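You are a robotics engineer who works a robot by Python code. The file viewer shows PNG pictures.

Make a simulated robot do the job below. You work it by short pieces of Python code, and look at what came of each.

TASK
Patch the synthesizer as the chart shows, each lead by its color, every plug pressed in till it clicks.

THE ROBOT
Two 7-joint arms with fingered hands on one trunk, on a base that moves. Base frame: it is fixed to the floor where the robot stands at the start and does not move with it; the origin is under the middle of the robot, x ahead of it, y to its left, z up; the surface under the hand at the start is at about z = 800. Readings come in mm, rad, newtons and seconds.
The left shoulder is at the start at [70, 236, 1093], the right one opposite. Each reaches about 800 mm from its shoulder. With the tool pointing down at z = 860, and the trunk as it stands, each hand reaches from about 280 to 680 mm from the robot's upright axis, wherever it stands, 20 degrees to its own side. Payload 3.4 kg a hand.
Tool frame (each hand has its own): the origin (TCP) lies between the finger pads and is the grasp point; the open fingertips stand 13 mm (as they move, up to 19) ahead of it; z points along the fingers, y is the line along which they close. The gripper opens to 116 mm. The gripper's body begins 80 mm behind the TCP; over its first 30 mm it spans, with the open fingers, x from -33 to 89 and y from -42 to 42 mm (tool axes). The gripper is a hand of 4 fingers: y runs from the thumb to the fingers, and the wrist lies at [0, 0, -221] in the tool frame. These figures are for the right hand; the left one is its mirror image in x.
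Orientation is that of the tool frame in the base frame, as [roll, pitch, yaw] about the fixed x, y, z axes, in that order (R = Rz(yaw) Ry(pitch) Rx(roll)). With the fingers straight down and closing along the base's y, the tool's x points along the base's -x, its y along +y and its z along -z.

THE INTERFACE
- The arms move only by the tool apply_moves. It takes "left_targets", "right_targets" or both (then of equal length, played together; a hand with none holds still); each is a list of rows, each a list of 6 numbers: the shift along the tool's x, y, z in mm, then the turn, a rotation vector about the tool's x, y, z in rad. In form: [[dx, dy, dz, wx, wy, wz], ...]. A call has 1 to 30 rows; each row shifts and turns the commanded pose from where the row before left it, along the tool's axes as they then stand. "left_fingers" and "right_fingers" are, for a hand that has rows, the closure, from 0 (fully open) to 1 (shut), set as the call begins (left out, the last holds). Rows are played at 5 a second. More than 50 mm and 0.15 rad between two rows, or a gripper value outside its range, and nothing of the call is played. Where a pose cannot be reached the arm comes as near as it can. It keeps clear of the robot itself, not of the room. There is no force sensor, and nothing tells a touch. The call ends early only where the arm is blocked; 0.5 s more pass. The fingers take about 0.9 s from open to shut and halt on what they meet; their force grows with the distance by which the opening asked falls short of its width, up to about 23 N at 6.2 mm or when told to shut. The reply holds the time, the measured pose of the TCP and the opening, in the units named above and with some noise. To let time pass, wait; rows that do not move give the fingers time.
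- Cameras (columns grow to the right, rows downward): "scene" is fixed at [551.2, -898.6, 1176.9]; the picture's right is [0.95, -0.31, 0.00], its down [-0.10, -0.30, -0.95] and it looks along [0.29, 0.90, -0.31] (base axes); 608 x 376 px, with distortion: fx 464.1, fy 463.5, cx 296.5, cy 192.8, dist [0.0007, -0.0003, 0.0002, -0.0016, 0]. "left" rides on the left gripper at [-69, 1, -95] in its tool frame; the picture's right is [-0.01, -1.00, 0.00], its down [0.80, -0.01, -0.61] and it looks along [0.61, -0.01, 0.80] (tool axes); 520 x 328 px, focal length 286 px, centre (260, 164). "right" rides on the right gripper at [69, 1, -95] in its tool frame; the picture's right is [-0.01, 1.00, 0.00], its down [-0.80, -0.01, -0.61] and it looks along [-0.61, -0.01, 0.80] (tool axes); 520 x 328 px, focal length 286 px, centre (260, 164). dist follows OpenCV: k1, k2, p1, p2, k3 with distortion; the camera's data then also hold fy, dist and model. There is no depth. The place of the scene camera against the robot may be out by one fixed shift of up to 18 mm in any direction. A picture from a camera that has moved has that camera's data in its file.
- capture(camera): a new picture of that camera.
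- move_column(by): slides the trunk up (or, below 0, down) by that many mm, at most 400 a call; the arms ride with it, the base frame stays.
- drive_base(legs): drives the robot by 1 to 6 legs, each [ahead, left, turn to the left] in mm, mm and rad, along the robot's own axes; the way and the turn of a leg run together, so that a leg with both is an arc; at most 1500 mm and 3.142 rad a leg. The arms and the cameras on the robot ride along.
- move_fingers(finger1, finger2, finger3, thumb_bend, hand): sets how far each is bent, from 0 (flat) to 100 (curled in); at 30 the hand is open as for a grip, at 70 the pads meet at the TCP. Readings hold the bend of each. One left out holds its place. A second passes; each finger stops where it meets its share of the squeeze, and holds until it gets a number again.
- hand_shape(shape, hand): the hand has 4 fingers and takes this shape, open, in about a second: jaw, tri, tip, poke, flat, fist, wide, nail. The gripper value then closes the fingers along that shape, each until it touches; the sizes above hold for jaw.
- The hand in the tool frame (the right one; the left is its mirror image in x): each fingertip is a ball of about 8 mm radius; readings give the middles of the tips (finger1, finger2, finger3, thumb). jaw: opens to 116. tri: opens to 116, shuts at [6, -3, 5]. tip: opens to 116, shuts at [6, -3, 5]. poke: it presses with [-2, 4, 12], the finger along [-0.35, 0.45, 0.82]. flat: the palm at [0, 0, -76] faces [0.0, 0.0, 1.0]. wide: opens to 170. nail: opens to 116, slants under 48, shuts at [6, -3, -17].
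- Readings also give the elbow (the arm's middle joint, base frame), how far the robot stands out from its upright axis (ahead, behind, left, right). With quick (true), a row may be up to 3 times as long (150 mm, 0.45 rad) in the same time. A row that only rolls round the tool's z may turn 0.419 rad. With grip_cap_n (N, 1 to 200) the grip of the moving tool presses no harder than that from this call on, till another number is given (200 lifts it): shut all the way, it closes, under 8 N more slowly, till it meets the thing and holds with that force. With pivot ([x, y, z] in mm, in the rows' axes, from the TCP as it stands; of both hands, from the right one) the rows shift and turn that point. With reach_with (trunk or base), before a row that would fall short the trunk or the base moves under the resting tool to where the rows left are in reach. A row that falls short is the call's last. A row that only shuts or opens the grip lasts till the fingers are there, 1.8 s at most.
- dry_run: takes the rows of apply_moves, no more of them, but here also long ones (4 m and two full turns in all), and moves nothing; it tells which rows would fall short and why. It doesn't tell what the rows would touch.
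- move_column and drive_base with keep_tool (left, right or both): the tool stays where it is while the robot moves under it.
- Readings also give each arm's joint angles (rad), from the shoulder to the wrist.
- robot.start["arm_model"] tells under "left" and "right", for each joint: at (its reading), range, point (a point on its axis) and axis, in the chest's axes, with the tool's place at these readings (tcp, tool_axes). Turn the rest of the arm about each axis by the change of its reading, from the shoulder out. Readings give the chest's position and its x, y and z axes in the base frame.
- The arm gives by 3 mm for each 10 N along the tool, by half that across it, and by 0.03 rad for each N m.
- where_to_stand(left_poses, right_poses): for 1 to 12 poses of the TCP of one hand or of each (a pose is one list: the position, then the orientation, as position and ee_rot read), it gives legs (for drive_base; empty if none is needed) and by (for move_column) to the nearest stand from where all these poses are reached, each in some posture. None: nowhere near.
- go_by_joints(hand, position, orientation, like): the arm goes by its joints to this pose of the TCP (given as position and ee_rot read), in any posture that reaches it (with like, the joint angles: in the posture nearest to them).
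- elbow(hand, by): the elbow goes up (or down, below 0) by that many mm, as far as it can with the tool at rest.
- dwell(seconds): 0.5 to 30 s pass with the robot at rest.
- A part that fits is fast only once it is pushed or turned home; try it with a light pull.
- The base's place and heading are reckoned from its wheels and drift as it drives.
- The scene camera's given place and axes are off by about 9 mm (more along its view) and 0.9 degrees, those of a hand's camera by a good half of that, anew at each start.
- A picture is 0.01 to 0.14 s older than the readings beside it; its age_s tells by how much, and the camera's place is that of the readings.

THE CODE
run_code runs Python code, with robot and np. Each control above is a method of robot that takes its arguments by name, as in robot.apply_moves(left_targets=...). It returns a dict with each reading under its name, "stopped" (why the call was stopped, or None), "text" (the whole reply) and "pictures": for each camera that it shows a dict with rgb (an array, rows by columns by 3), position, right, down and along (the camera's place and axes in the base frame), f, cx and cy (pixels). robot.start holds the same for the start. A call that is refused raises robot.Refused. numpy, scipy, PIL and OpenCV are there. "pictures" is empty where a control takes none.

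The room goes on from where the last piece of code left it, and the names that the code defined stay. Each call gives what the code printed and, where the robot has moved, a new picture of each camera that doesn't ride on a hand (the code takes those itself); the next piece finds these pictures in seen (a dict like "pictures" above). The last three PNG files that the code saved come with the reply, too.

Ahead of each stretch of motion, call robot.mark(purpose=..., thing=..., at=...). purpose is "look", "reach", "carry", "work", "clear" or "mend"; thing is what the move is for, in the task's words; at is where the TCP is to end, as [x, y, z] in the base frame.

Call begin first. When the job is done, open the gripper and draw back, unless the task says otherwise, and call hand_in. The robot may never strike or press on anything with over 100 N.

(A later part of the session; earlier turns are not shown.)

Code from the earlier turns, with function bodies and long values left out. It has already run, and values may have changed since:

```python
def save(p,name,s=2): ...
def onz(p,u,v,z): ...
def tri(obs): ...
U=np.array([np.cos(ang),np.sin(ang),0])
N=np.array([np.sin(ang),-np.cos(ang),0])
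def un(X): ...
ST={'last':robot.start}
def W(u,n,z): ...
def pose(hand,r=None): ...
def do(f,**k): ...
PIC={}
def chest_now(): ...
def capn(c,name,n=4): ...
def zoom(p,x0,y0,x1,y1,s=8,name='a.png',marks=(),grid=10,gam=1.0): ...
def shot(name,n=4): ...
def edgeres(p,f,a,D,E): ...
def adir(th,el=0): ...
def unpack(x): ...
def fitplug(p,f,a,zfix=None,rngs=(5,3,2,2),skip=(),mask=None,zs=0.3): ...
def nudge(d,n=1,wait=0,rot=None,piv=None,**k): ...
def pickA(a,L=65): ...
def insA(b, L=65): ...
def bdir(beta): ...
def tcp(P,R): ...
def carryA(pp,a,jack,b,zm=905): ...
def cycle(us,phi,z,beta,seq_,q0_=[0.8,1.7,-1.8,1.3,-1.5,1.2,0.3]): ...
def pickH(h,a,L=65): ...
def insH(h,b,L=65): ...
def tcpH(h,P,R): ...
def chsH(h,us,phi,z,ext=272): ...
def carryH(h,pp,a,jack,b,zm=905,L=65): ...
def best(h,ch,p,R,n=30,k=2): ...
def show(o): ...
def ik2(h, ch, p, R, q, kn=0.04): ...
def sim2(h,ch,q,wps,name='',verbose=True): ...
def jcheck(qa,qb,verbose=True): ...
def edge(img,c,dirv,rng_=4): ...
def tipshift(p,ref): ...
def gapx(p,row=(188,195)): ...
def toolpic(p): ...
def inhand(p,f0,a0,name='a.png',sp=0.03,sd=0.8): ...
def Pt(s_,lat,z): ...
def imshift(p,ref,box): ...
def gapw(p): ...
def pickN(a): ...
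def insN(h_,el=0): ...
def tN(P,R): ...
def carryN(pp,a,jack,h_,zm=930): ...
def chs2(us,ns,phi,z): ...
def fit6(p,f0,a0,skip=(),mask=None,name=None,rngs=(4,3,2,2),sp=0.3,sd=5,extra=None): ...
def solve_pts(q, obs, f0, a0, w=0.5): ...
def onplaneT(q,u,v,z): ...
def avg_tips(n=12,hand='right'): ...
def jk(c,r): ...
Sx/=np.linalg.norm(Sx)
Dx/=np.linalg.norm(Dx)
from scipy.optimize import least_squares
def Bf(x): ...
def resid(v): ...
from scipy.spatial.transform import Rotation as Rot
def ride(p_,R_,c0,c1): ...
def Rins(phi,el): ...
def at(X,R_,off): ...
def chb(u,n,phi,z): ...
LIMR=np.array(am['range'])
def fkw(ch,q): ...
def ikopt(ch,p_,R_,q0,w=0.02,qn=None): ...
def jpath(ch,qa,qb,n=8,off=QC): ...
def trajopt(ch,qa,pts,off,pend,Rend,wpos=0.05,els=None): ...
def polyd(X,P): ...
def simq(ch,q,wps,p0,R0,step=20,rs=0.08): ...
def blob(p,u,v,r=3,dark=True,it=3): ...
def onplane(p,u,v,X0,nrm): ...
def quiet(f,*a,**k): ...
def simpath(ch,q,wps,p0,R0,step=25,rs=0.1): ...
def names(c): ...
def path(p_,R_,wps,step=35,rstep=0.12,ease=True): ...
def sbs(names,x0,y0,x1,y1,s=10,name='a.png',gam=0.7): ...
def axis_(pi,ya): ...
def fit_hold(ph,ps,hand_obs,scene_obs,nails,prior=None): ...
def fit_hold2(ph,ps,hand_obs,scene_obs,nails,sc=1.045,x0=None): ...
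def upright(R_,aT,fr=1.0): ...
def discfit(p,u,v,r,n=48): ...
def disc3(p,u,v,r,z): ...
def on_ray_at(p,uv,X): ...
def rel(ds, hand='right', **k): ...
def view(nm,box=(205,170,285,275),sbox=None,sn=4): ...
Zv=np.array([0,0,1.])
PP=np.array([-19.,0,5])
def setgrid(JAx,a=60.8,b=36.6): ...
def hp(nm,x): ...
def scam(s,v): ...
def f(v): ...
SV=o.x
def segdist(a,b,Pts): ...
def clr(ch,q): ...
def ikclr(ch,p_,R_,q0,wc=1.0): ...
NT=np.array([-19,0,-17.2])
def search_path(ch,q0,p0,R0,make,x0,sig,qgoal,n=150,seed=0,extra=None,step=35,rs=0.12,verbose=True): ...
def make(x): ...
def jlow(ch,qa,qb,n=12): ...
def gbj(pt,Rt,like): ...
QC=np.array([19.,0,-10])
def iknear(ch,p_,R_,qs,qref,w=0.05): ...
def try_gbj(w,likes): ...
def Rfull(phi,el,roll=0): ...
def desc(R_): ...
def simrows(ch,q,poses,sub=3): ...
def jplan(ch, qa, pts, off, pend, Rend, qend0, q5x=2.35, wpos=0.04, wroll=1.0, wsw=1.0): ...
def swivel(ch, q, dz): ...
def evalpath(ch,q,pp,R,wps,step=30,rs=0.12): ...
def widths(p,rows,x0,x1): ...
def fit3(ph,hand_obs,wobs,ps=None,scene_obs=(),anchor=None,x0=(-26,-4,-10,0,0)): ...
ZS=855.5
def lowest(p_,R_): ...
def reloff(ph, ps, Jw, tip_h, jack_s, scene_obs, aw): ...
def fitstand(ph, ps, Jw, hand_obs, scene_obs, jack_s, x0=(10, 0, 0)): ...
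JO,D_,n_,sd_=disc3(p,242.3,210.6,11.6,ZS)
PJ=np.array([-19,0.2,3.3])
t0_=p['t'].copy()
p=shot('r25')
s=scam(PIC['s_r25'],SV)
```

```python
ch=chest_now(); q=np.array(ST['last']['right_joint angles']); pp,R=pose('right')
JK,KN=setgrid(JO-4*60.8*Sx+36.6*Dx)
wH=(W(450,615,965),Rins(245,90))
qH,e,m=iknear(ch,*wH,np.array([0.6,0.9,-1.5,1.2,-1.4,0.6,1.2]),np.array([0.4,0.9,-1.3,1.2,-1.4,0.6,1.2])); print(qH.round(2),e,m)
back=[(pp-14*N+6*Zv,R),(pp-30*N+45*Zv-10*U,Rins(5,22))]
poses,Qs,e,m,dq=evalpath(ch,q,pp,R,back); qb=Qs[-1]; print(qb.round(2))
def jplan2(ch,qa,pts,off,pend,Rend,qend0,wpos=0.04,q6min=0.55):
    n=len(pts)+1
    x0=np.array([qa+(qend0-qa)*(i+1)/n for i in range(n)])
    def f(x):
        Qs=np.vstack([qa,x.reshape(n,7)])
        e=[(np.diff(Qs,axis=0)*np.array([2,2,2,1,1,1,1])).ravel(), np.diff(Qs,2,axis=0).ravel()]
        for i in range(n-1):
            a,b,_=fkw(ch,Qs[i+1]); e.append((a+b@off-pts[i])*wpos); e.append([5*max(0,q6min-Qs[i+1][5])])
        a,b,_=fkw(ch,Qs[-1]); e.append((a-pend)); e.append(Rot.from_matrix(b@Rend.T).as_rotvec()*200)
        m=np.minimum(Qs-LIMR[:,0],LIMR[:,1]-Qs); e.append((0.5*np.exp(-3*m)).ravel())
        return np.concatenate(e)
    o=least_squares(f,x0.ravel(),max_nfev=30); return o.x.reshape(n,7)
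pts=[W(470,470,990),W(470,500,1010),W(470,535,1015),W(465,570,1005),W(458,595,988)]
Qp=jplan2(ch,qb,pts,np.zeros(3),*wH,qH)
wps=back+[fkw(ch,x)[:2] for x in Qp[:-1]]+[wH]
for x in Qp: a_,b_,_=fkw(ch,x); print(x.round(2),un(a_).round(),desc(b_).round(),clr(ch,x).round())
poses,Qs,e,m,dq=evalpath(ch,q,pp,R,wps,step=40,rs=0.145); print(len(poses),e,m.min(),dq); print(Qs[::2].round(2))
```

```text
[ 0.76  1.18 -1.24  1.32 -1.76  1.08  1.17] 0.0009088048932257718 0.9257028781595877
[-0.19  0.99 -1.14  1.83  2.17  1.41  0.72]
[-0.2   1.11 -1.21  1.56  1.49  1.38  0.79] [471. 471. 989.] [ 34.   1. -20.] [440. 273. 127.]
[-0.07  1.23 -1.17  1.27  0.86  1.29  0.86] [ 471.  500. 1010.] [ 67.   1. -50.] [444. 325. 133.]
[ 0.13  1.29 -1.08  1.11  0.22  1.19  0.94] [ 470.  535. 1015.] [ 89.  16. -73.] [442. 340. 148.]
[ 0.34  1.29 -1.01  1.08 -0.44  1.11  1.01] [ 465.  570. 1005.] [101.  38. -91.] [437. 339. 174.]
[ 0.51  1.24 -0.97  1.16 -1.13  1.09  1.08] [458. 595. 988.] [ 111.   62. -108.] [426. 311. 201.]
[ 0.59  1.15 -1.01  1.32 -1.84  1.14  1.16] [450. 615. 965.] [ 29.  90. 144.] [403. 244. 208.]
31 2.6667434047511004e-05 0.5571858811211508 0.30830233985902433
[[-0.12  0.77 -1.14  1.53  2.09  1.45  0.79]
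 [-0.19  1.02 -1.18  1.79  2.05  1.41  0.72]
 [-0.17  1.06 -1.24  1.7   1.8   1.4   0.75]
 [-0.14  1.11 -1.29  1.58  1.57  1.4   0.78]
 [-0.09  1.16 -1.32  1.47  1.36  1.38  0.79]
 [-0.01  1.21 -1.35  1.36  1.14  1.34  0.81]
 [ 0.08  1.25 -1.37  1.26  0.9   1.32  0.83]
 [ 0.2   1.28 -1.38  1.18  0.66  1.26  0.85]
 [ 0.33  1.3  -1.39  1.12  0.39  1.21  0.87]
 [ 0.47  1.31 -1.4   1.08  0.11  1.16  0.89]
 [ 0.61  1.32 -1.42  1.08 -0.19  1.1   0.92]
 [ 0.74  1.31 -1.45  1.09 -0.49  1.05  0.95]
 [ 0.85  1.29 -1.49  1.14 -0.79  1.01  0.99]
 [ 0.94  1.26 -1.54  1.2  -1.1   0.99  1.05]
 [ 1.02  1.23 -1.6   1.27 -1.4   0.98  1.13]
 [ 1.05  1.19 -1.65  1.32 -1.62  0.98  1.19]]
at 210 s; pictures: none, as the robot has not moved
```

```python
pts=[W(468,465,1000),W(468,500,1025),W(468,535,1030),W(465,570,1018),W(458,595,995)]
Qp=jplan2(ch,qb,pts,np.zeros(3),*wH,qH)
wps=back+[fkw(ch,x)[:2] for x in Qp[:-1]]+[wH]
poses,Qs,e,m,dq=evalpath(ch,q,pp,R,wps,step=45,rs=0.148); print(len(poses),e,m.min(),dq,min(clr(ch,x).min() for x in Qs))
def play(poses,hand='right',fing=None,**k):
    p_,R_=pose(hand); out=None
    rows=[]
    for (p1_,R1_) in poses:
        rows.append([float(x) for x in np.r_[R_.T@(p1_-p_),Rot.from_matrix(R_.T@R1_).as_rotvec()]]); p_,R_=p1_,R1_
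    n=int(np.ceil(len(rows)/30)); sz=int(np.ceil(len(rows)/n))
    for i in range(0,len(rows),sz):
        kw={hand+'_targets':rows[i:i+sz]}; kw.update(k)
        if fing is not None and i==0: kw[hand+'_fingers']=fing
        out=do(robot.apply_moves,**kw)
        if out['stopped']: break
    print('t',out['t'],out['stopped'],un(np.array(out[hand+'_position'])).round(1),un(poses[-1][0]).round(1),out[hand+'_joint angles'])
    return out
robot.mark(purpose='clear',thing='red plug in OSCILLATOR OUT',at=list(np.round(back[-1][0],1)))
r=do(robot.apply_moves,right_targets=[[0,0,0,0,0,0]],right_fingers=0.7); print(r['right_fingertips'])
pp,R=pose('right')
play(path(pp,R,back,30,0.12))
p=shot('r26',n=2); save(p,'a.png')
robot.mark(purpose='reach',thing='red lead, second plug',at=list(np.round(W(455,600,830),1)))
pp,R=pose('right')
play(path(pp,R,wps[2:],45,0.148))
p=shot('r27'); save(p,'b.png'); s=scam(capn('scene','s_r27',8),SV)
```

```text
30 1.9275028810414626e-05 0.5590359214445328 0.283515649336759 109.27213373551812
[[18.4, 25.2, -17.0], [-18.7, 25.0, -18.4], [-19.2, -24.8, -17.0], [19.2, -24.7, -17.5]]
t 212.5 None [474.9 452.5 945.6] [474.3 453.4 946.8] [-0.209, 0.991, -1.126, 1.843, 2.164, 1.417, 0.709]
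t 218.8 None [449.2 615.4 966.5] [450. 615. 965.] [0.941, 1.218, -1.496, 1.349, -1.676, 1.016, 1.196]
at 219 s; pictures: scene, a.png, b.png
```

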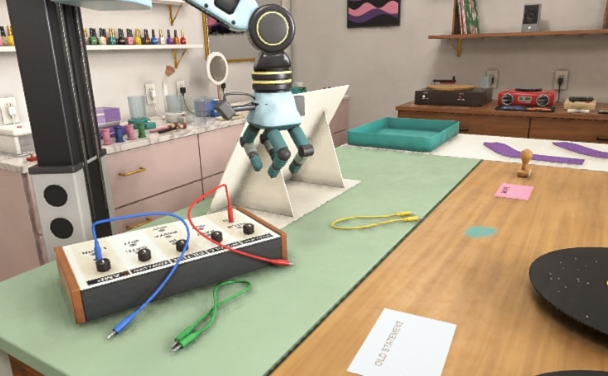

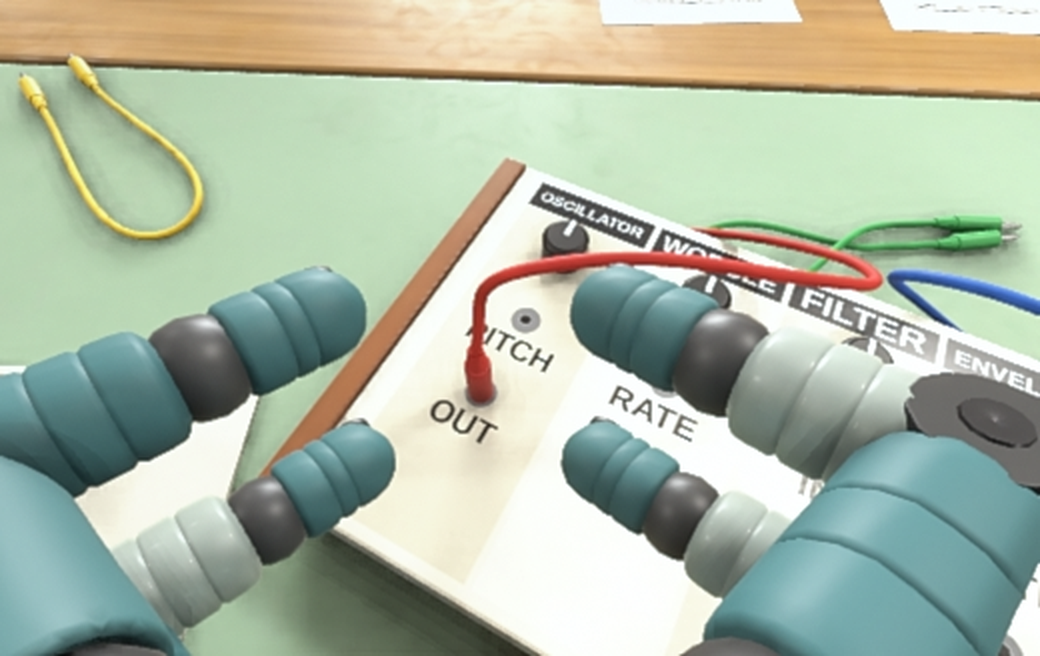

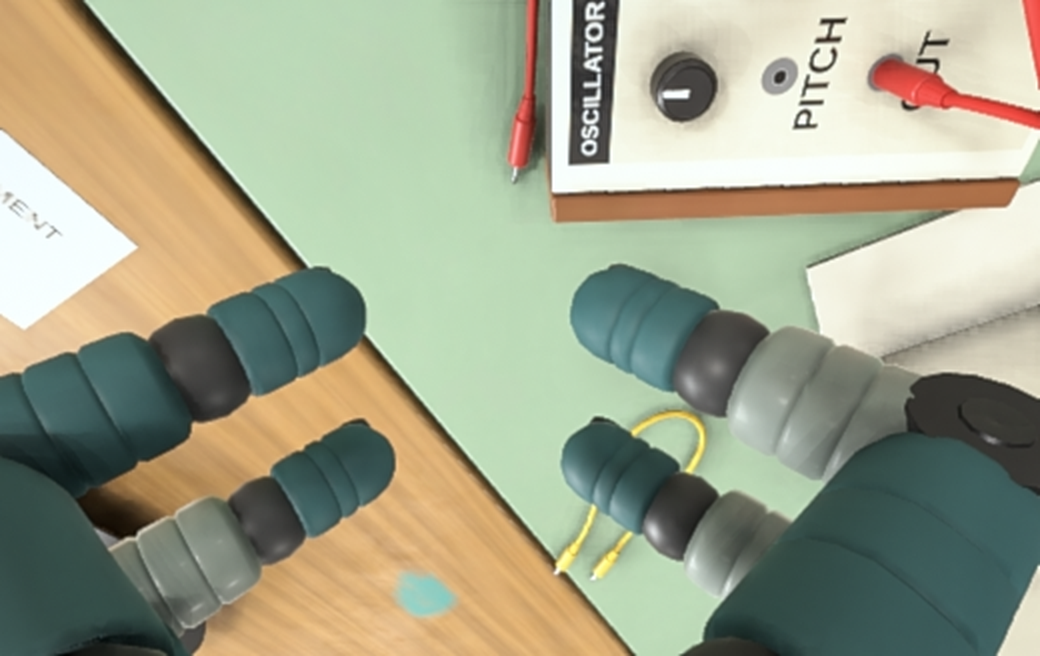

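```python
zoom(p,240,0,300,115,s=9,name='a.png',grid=10); zoom(s,180,175,300,275,s=9,name='b.png',grid=10)
p26=PIC['r26']; zoom(p26,225,100,460,200,s=5,name='c.png',grid=20)
for nm,a_,b_ in (('tip',(257.3,90),(293.5,264)),('front',(259,81.5),(288,263)),('rel',(264.5,47),(270.5,260))):
    o=tri([(p,*a_),(s,*b_)]); print(nm,un(o[0]).round(1),np.round(o[1],1).tolist())
print('wall top',[un(onz(p,*uv,ZS-1)).round(1).tolist() for uv in ((276,96),(276,5))],'cheek corner',un(onz(p,276,111,ZS)).round(1))
```

```text
zoom a.png px = 240-0.5+X/9, 0-0.5+Y/9
zoom b.png px = 180-0.5+X/9, 175-0.5+Y/9
zoom c.png px = 225-0.5+X/5, 100-0.5+Y/5
tip [484.6 621.3 800.8] [[0.5, -1.8], [0.9, -0.5]]
front [476.2 615.5 804.9] [[0.6, -1.9], [0.9, -0.5]]
rel [448.3 597.6 817.4] [[0.2, -0.5], [0.2, -0.1]]
wall top [[475.7, 601.8, 854.5], [418.5, 576.8, 854.5]] cheek corner [487.  606.8 855.5]
at 219 s; pictures: a.png, b.png, c.png
```

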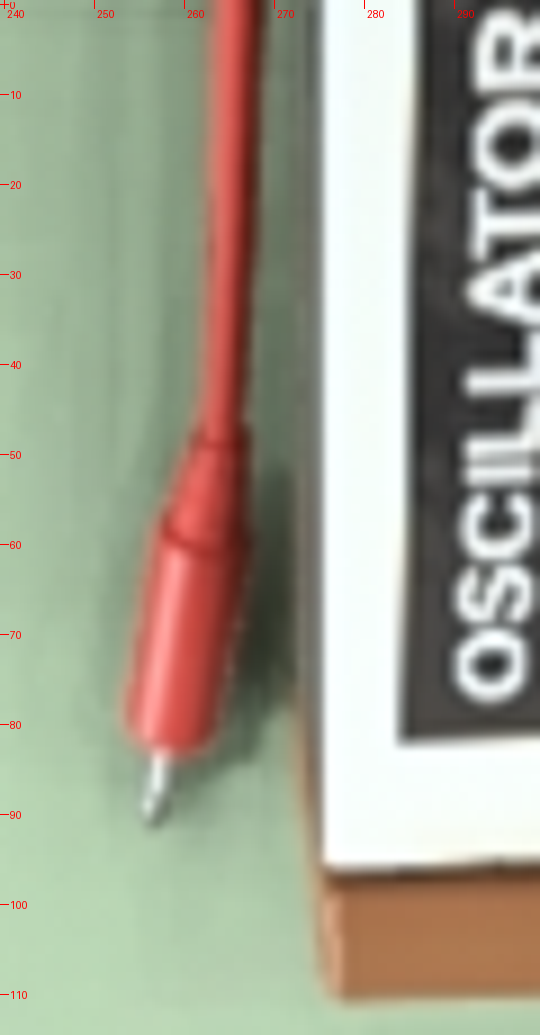

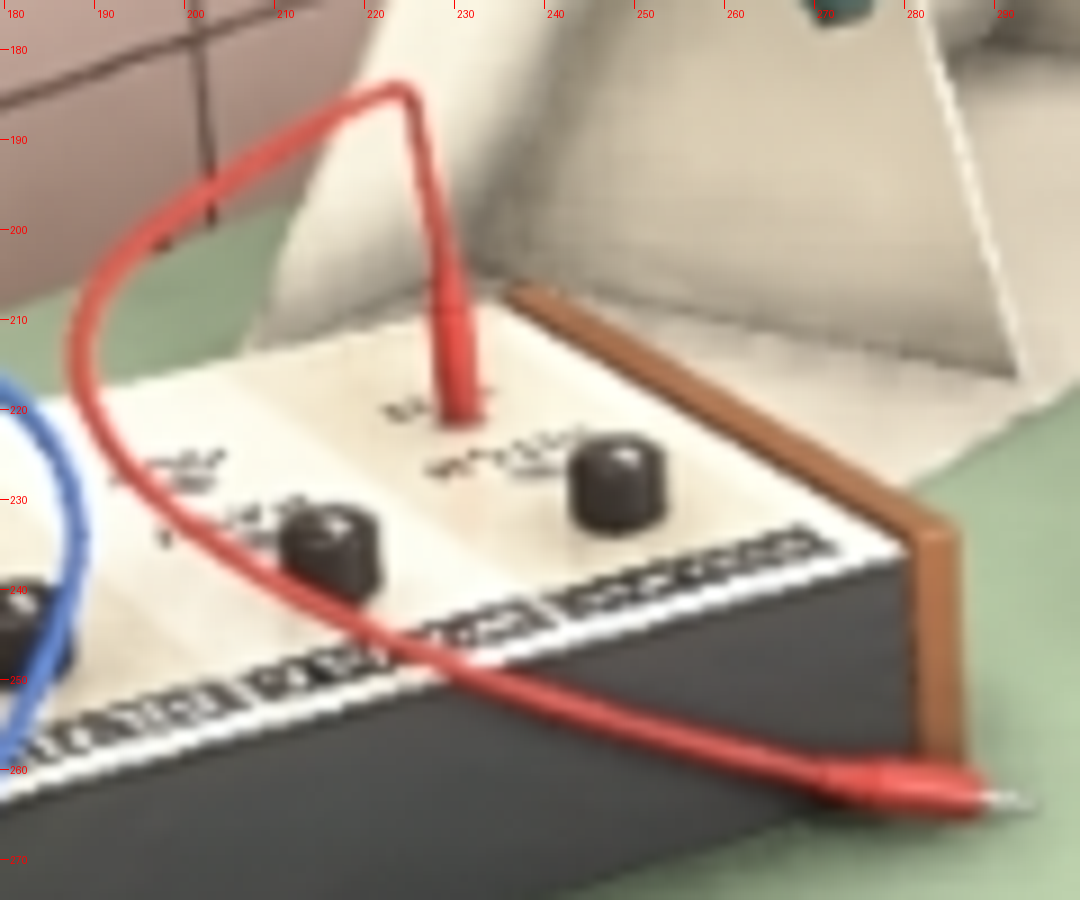

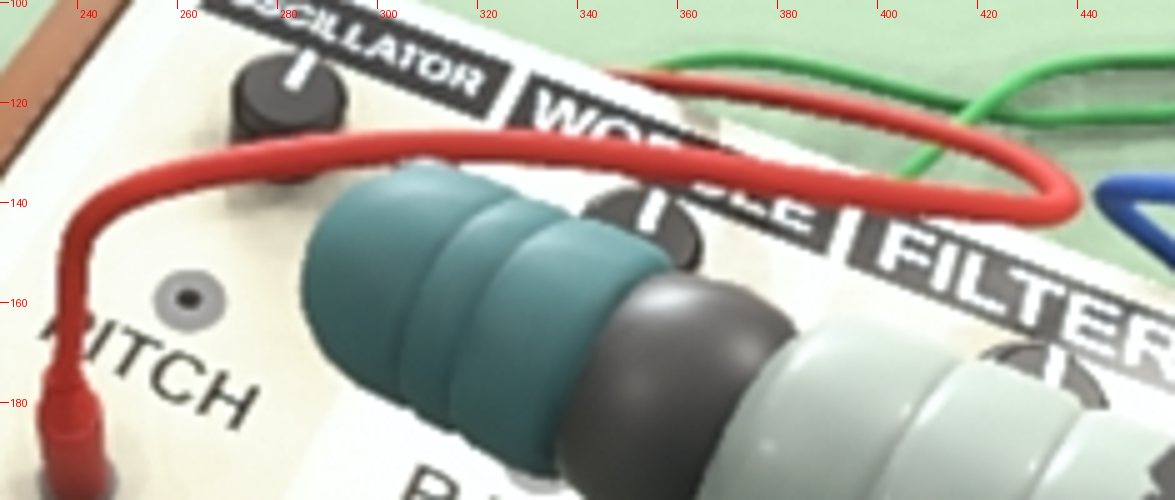

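```python
import inspect
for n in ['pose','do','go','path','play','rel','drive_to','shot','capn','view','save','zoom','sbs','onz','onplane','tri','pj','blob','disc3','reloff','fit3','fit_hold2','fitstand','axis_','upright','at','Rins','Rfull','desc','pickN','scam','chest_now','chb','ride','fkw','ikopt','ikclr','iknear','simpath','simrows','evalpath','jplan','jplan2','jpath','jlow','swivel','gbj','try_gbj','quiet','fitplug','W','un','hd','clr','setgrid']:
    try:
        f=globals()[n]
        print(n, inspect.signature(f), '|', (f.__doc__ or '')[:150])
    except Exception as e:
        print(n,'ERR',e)
print(QC,PP,PJ,NT)
print({k:np.round(un(v),1) if len(v)==3 else v for k,v in JK.items()})
print(list(PIC.keys())[-30:])
```

```text
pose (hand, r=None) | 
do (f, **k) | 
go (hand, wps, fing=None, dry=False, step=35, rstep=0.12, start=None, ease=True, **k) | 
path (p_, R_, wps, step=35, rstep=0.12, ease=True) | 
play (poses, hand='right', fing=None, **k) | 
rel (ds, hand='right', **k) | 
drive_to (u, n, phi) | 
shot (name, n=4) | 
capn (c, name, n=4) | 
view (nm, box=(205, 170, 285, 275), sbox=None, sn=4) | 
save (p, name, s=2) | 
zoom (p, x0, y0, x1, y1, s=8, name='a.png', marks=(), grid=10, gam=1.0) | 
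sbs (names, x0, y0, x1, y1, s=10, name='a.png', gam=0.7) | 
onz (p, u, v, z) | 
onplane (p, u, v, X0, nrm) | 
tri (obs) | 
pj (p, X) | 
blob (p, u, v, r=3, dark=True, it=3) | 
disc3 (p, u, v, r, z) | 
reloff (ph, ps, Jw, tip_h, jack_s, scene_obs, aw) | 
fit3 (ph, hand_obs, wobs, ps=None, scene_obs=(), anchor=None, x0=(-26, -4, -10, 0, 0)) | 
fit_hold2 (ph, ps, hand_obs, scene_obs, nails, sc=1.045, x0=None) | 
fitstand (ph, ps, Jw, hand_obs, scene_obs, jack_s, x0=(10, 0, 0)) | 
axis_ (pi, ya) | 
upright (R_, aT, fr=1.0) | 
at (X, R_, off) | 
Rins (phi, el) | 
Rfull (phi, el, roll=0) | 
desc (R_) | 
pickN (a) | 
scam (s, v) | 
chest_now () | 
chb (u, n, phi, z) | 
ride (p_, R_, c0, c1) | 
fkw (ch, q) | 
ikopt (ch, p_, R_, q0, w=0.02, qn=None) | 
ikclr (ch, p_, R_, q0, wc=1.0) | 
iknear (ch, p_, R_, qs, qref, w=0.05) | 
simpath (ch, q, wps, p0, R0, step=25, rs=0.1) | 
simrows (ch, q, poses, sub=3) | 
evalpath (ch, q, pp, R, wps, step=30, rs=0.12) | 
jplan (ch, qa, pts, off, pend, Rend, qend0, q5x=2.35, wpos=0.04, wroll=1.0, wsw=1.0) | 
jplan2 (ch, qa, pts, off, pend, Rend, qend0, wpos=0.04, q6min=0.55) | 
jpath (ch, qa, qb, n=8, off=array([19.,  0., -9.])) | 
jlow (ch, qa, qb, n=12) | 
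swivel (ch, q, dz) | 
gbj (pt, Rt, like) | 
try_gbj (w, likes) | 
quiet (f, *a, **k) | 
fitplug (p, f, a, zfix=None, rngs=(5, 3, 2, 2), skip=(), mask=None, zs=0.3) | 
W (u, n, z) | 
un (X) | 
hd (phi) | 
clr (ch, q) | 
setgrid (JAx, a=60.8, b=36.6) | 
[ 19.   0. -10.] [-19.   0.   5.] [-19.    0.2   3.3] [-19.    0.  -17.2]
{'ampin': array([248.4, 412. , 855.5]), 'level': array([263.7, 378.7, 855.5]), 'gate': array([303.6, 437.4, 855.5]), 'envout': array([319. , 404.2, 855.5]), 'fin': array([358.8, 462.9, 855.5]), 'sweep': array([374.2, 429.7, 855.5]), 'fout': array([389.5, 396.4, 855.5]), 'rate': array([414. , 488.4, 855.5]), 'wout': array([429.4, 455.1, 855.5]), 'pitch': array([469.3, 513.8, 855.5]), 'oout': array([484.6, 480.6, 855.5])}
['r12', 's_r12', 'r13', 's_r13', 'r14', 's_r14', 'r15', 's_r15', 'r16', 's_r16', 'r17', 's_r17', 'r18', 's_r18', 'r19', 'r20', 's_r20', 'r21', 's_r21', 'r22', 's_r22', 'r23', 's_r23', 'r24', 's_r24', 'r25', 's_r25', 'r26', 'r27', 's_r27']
at 219 s; pictures: none, as the robot has not moved
```

```python
import dis
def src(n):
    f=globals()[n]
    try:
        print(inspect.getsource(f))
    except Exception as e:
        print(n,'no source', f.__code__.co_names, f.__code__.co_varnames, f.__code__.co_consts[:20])
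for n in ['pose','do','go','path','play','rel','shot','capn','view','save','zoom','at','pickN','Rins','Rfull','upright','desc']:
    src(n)
shot('t0')
save(PIC['t0'],'a.png',2); save(PIC['s_t0'],'b.png',2)
```

```text
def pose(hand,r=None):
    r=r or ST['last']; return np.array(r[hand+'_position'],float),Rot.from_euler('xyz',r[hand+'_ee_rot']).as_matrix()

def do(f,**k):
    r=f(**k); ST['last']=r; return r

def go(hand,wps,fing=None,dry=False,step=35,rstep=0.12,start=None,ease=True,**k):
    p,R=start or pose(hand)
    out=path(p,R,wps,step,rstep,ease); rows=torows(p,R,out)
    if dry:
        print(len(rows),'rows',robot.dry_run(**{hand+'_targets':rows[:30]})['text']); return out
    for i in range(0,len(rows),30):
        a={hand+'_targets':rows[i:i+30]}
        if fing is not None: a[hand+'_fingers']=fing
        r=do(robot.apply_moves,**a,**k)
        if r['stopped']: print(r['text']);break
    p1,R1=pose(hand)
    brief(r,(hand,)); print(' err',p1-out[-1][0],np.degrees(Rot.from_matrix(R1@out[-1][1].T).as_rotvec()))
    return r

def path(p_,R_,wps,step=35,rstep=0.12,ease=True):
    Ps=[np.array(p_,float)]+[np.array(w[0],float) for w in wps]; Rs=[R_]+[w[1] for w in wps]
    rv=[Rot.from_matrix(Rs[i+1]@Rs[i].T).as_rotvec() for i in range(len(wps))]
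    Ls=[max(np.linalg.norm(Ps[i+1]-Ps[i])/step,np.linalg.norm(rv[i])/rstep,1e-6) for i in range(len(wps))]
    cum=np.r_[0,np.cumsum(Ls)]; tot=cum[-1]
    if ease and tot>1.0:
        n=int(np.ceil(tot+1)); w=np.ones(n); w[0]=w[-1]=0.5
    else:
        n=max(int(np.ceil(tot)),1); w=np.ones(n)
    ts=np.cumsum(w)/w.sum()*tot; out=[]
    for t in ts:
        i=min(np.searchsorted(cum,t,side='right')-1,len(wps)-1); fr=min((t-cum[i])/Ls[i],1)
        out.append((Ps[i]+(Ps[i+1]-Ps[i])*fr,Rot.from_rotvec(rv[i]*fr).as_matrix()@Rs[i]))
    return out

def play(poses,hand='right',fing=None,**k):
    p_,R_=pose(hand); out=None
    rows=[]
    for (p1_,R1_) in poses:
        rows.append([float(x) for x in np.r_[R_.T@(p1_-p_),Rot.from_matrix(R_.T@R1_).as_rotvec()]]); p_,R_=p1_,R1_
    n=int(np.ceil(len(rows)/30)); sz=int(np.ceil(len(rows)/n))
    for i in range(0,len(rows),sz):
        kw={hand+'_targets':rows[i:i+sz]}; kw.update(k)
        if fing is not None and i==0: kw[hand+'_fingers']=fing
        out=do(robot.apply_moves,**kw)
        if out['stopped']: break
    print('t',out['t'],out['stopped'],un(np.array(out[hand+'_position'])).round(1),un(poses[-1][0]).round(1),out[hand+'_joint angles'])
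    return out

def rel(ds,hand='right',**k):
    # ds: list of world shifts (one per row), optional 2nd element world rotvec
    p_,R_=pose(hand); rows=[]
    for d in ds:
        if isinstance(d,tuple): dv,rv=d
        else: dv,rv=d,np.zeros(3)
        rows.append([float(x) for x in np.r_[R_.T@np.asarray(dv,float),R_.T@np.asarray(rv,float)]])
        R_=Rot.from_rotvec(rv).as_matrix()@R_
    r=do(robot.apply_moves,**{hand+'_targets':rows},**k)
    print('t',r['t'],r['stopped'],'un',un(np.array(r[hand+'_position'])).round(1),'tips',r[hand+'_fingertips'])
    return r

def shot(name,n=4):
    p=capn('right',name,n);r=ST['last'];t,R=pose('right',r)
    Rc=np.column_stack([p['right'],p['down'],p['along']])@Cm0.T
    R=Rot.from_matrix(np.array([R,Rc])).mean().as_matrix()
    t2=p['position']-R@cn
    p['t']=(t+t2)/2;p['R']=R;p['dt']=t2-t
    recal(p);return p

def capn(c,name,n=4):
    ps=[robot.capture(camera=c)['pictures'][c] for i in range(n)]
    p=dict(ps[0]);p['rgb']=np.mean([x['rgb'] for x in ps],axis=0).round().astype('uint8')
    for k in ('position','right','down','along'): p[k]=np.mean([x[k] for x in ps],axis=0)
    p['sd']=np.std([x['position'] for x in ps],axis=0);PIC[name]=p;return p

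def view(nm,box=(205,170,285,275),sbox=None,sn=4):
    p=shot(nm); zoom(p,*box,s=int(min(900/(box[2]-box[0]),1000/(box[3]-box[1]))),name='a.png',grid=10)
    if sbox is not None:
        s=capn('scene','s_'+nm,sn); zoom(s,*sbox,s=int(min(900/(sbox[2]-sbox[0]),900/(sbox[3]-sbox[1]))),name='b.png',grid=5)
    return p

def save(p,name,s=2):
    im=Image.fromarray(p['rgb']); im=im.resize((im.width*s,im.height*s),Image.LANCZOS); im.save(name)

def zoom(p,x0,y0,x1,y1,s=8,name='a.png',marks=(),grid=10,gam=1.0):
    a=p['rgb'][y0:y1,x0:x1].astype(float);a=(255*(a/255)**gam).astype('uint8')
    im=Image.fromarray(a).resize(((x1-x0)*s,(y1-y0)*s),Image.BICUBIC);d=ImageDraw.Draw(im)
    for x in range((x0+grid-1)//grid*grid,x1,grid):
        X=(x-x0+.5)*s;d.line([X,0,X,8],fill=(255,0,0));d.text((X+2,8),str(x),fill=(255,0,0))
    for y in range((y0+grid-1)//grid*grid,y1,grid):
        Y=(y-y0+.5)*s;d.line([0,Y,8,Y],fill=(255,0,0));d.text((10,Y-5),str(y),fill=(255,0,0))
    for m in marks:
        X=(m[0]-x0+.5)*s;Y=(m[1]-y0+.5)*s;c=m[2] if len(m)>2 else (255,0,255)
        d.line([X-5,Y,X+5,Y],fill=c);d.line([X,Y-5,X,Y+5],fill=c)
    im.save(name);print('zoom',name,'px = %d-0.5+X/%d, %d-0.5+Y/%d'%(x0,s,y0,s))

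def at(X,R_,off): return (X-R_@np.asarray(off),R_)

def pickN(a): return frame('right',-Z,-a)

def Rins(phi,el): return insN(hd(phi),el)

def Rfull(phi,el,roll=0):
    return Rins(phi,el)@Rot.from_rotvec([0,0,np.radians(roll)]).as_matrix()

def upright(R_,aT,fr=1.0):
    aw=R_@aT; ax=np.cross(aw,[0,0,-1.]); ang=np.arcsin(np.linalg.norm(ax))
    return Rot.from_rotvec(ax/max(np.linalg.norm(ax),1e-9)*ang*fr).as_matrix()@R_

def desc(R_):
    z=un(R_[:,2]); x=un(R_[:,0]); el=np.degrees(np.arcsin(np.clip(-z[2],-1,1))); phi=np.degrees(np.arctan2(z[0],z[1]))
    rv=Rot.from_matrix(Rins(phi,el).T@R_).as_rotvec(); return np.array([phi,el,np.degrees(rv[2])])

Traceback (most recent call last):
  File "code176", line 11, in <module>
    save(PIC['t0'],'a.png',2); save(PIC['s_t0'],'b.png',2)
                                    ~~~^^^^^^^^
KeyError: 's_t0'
at 219 s; pictures: a.png
```

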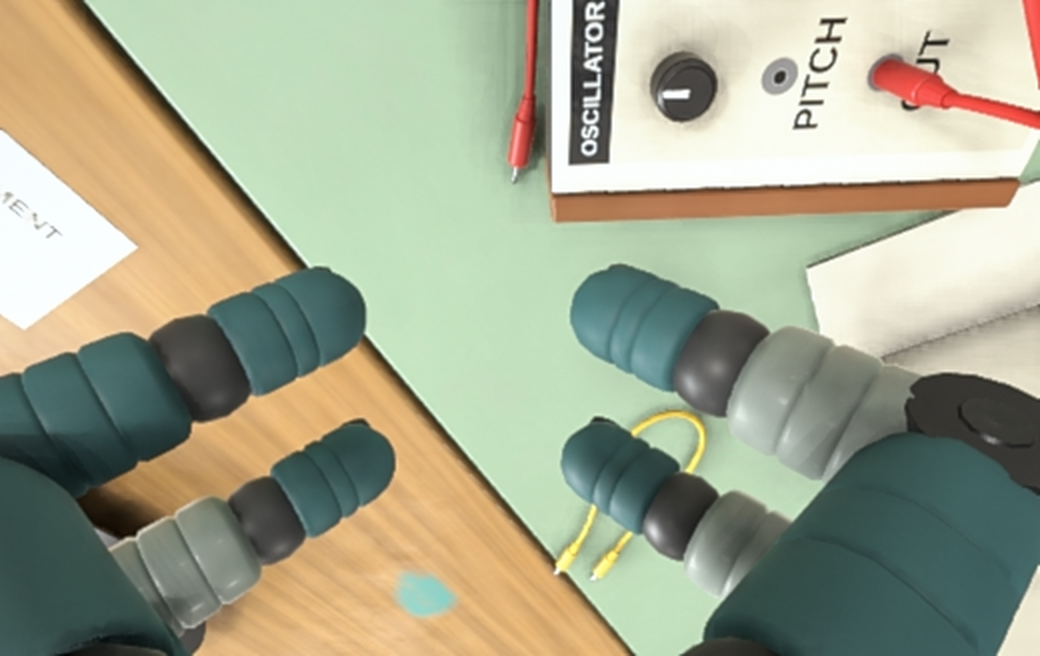

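```python
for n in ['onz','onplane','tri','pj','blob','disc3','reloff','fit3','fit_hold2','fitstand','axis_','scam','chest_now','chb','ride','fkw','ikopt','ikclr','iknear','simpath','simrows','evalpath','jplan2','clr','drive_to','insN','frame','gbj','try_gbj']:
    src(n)
capn('scene','s_t0'); save(PIC['s_t0'],'b.png',2)
```

```text
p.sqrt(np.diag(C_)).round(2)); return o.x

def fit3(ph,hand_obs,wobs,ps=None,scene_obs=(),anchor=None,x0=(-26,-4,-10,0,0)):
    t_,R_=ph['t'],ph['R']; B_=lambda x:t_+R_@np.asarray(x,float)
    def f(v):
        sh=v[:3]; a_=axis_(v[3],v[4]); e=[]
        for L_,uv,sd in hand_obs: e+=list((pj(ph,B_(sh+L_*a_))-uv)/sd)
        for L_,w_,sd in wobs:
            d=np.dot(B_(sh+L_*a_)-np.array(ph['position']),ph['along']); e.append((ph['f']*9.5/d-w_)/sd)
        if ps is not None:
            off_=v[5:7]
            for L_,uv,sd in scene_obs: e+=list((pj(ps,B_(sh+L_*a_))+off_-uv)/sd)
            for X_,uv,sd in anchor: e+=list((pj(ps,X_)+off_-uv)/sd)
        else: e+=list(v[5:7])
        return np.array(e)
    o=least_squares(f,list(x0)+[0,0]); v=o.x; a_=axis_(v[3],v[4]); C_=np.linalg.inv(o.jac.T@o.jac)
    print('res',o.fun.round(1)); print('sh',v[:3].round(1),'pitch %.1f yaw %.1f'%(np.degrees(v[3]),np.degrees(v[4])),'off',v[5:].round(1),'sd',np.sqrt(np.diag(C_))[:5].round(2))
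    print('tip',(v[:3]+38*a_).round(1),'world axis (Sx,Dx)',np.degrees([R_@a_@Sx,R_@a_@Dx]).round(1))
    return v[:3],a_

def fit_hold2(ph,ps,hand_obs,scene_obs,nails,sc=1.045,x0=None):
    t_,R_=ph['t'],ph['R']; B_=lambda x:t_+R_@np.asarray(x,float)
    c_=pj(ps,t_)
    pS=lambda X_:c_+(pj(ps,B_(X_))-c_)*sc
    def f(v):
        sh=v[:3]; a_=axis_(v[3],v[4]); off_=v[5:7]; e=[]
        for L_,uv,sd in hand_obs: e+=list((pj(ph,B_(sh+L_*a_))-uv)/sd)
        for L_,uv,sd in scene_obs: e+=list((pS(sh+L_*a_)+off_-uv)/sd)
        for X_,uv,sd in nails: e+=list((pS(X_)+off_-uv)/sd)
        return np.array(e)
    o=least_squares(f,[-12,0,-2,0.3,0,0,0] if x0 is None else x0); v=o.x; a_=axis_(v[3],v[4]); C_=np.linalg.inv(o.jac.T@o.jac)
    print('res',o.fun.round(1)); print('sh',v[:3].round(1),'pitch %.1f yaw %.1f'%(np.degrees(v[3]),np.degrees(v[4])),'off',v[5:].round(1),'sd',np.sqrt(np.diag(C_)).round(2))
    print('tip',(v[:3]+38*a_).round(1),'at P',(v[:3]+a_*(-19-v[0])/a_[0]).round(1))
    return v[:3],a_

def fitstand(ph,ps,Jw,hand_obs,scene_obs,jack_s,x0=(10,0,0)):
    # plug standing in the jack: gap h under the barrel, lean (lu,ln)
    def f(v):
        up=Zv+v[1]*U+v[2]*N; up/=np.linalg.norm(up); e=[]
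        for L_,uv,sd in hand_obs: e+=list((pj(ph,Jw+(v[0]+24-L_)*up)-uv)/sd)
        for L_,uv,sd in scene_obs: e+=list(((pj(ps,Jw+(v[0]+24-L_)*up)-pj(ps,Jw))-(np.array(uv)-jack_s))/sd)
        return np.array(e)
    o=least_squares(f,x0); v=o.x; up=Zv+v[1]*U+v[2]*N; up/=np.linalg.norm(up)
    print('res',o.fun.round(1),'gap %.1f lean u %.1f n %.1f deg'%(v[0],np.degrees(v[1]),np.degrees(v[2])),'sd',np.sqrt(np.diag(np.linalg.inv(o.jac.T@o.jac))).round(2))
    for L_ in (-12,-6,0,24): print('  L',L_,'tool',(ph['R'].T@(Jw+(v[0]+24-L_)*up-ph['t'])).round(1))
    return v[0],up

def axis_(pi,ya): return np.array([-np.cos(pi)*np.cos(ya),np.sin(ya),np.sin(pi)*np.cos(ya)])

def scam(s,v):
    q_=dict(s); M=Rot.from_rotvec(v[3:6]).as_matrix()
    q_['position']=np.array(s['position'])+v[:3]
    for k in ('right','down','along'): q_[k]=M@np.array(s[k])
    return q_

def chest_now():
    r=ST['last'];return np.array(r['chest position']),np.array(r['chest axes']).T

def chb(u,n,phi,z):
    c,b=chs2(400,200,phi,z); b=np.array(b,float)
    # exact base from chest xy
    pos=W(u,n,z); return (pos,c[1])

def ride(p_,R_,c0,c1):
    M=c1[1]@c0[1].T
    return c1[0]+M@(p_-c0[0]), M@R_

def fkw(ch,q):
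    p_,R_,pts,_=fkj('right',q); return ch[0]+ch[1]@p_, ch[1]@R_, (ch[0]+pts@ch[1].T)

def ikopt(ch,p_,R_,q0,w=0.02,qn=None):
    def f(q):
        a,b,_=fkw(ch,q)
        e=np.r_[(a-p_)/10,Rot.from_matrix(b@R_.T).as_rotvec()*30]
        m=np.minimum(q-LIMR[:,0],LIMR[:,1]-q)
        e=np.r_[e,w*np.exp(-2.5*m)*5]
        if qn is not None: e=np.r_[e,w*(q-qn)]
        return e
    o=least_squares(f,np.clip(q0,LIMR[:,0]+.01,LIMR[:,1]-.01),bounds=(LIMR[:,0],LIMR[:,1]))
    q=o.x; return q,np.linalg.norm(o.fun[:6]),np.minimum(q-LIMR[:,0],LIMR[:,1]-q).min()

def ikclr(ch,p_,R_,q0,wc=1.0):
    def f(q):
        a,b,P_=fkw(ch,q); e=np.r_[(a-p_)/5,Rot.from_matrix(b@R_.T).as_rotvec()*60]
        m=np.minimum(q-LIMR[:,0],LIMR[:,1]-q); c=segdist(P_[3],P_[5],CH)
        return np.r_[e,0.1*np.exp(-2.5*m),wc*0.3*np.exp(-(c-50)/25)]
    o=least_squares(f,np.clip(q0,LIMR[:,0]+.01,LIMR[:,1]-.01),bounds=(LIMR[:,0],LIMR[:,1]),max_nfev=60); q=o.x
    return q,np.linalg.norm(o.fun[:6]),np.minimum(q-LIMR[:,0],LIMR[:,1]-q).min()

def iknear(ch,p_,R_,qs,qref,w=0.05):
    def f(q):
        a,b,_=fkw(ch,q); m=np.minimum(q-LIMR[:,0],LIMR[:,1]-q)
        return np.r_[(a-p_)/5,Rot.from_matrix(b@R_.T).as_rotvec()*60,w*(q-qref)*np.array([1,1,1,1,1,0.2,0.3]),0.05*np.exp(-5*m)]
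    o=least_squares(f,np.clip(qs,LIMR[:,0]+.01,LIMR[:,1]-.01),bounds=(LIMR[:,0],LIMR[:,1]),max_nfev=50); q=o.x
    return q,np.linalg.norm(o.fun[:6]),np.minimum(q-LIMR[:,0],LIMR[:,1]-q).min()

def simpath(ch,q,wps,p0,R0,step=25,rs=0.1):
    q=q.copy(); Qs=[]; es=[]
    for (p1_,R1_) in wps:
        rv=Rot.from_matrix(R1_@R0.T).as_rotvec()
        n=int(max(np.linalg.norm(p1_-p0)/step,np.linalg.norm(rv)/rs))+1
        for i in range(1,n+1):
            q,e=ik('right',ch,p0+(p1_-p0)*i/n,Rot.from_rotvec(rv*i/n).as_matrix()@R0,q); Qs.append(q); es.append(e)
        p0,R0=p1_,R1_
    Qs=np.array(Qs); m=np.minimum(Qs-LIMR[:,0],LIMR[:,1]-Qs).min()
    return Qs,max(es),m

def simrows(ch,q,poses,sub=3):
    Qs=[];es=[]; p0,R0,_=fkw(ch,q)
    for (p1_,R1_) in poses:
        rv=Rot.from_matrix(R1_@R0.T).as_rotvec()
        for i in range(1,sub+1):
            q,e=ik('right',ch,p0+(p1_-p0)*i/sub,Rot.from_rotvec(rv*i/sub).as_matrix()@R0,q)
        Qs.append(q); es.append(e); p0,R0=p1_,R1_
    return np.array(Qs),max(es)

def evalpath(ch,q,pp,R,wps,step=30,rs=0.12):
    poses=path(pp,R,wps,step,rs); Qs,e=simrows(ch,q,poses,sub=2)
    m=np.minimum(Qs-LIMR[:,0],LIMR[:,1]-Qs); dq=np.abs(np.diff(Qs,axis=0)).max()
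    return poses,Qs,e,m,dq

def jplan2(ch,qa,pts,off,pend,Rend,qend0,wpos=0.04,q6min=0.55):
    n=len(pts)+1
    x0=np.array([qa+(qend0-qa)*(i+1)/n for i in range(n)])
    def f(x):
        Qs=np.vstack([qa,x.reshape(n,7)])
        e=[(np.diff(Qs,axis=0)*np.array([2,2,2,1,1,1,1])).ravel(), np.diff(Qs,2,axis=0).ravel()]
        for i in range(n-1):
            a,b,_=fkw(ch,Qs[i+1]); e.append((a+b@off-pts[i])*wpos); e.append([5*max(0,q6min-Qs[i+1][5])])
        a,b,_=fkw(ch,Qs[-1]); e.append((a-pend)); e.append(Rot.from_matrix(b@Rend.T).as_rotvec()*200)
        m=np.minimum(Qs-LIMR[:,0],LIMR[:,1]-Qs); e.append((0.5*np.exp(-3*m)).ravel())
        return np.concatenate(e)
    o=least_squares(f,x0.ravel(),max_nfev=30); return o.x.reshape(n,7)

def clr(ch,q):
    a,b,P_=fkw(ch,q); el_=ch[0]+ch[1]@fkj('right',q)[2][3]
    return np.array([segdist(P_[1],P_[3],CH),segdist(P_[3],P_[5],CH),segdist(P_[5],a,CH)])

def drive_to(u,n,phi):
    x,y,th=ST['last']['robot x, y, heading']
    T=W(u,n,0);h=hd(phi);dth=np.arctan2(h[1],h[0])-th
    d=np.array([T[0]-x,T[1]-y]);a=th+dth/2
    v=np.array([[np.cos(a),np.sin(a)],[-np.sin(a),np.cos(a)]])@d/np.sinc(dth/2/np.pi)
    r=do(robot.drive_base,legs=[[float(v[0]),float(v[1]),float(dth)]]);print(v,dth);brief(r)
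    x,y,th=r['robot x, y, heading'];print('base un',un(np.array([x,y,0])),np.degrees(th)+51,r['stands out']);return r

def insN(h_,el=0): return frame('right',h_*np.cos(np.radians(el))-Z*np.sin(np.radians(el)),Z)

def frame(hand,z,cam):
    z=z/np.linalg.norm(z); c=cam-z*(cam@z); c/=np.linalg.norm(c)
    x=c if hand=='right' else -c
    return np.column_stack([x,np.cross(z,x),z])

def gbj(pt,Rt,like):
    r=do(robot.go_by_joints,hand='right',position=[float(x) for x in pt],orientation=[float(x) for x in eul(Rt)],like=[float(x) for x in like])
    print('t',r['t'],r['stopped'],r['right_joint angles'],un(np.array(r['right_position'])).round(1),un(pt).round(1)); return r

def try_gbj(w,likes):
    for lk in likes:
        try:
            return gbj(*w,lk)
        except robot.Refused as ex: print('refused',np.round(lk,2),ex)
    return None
at 219 s; pictures: b.png
```

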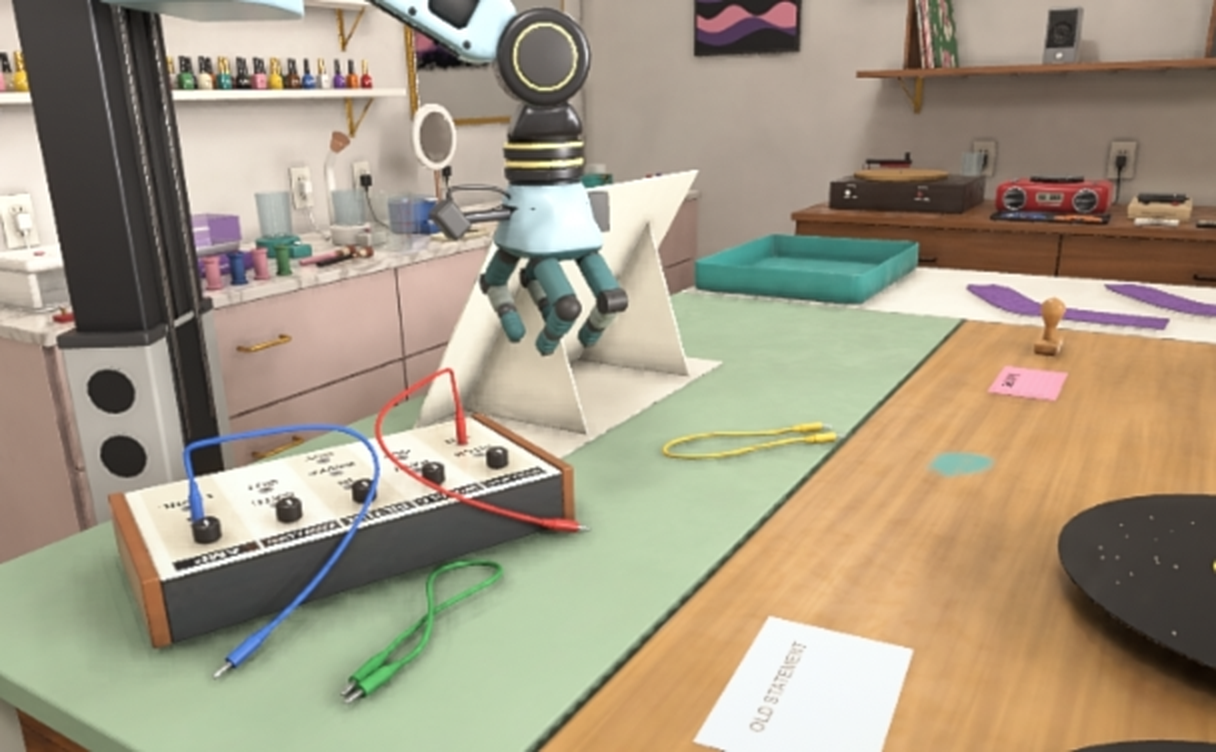

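```python
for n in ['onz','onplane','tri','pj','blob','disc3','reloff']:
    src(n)
zoom(PIC['s_t0'],170,175,310,285,s=8,name='b.png',grid=10)
zoom(PIC['t0'],220,0,320,110,s=8,name='a.png',grid=10)
save(PIC['r26'],'c.png',2)
```

```text
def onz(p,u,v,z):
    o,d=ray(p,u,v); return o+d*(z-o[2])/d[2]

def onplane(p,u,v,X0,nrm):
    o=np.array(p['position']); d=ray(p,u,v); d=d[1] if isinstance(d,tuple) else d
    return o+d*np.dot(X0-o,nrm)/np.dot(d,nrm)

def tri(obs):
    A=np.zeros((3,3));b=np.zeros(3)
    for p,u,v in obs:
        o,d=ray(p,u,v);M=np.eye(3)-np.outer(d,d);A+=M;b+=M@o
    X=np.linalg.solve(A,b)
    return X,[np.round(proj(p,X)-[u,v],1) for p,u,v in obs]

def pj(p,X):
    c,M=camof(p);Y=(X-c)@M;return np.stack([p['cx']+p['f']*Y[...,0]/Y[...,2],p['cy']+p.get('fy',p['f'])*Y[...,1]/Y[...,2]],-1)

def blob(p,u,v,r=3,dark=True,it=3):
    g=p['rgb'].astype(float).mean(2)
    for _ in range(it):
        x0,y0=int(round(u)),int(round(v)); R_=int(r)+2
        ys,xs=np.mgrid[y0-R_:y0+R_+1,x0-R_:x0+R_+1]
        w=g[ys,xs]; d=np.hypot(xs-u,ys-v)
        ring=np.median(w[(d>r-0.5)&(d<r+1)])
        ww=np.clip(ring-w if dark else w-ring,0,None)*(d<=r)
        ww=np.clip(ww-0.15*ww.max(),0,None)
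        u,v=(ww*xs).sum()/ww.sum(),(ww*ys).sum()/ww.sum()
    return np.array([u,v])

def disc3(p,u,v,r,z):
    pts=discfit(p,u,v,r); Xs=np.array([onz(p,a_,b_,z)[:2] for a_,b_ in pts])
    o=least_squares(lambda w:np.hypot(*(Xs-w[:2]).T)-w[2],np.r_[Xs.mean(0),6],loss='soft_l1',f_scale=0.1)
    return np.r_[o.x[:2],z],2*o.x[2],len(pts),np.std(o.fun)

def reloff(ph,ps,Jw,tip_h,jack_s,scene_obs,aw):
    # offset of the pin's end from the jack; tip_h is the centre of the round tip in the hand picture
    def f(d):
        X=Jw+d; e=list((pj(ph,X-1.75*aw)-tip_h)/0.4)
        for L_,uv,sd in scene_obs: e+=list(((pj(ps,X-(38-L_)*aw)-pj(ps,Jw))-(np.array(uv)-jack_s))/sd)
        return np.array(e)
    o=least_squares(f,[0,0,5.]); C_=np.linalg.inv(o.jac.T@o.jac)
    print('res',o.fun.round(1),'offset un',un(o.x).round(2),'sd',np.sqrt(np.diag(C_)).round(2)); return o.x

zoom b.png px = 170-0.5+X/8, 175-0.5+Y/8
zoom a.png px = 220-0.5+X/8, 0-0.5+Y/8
at 219 s; pictures: b.png, a.png, c.png
```

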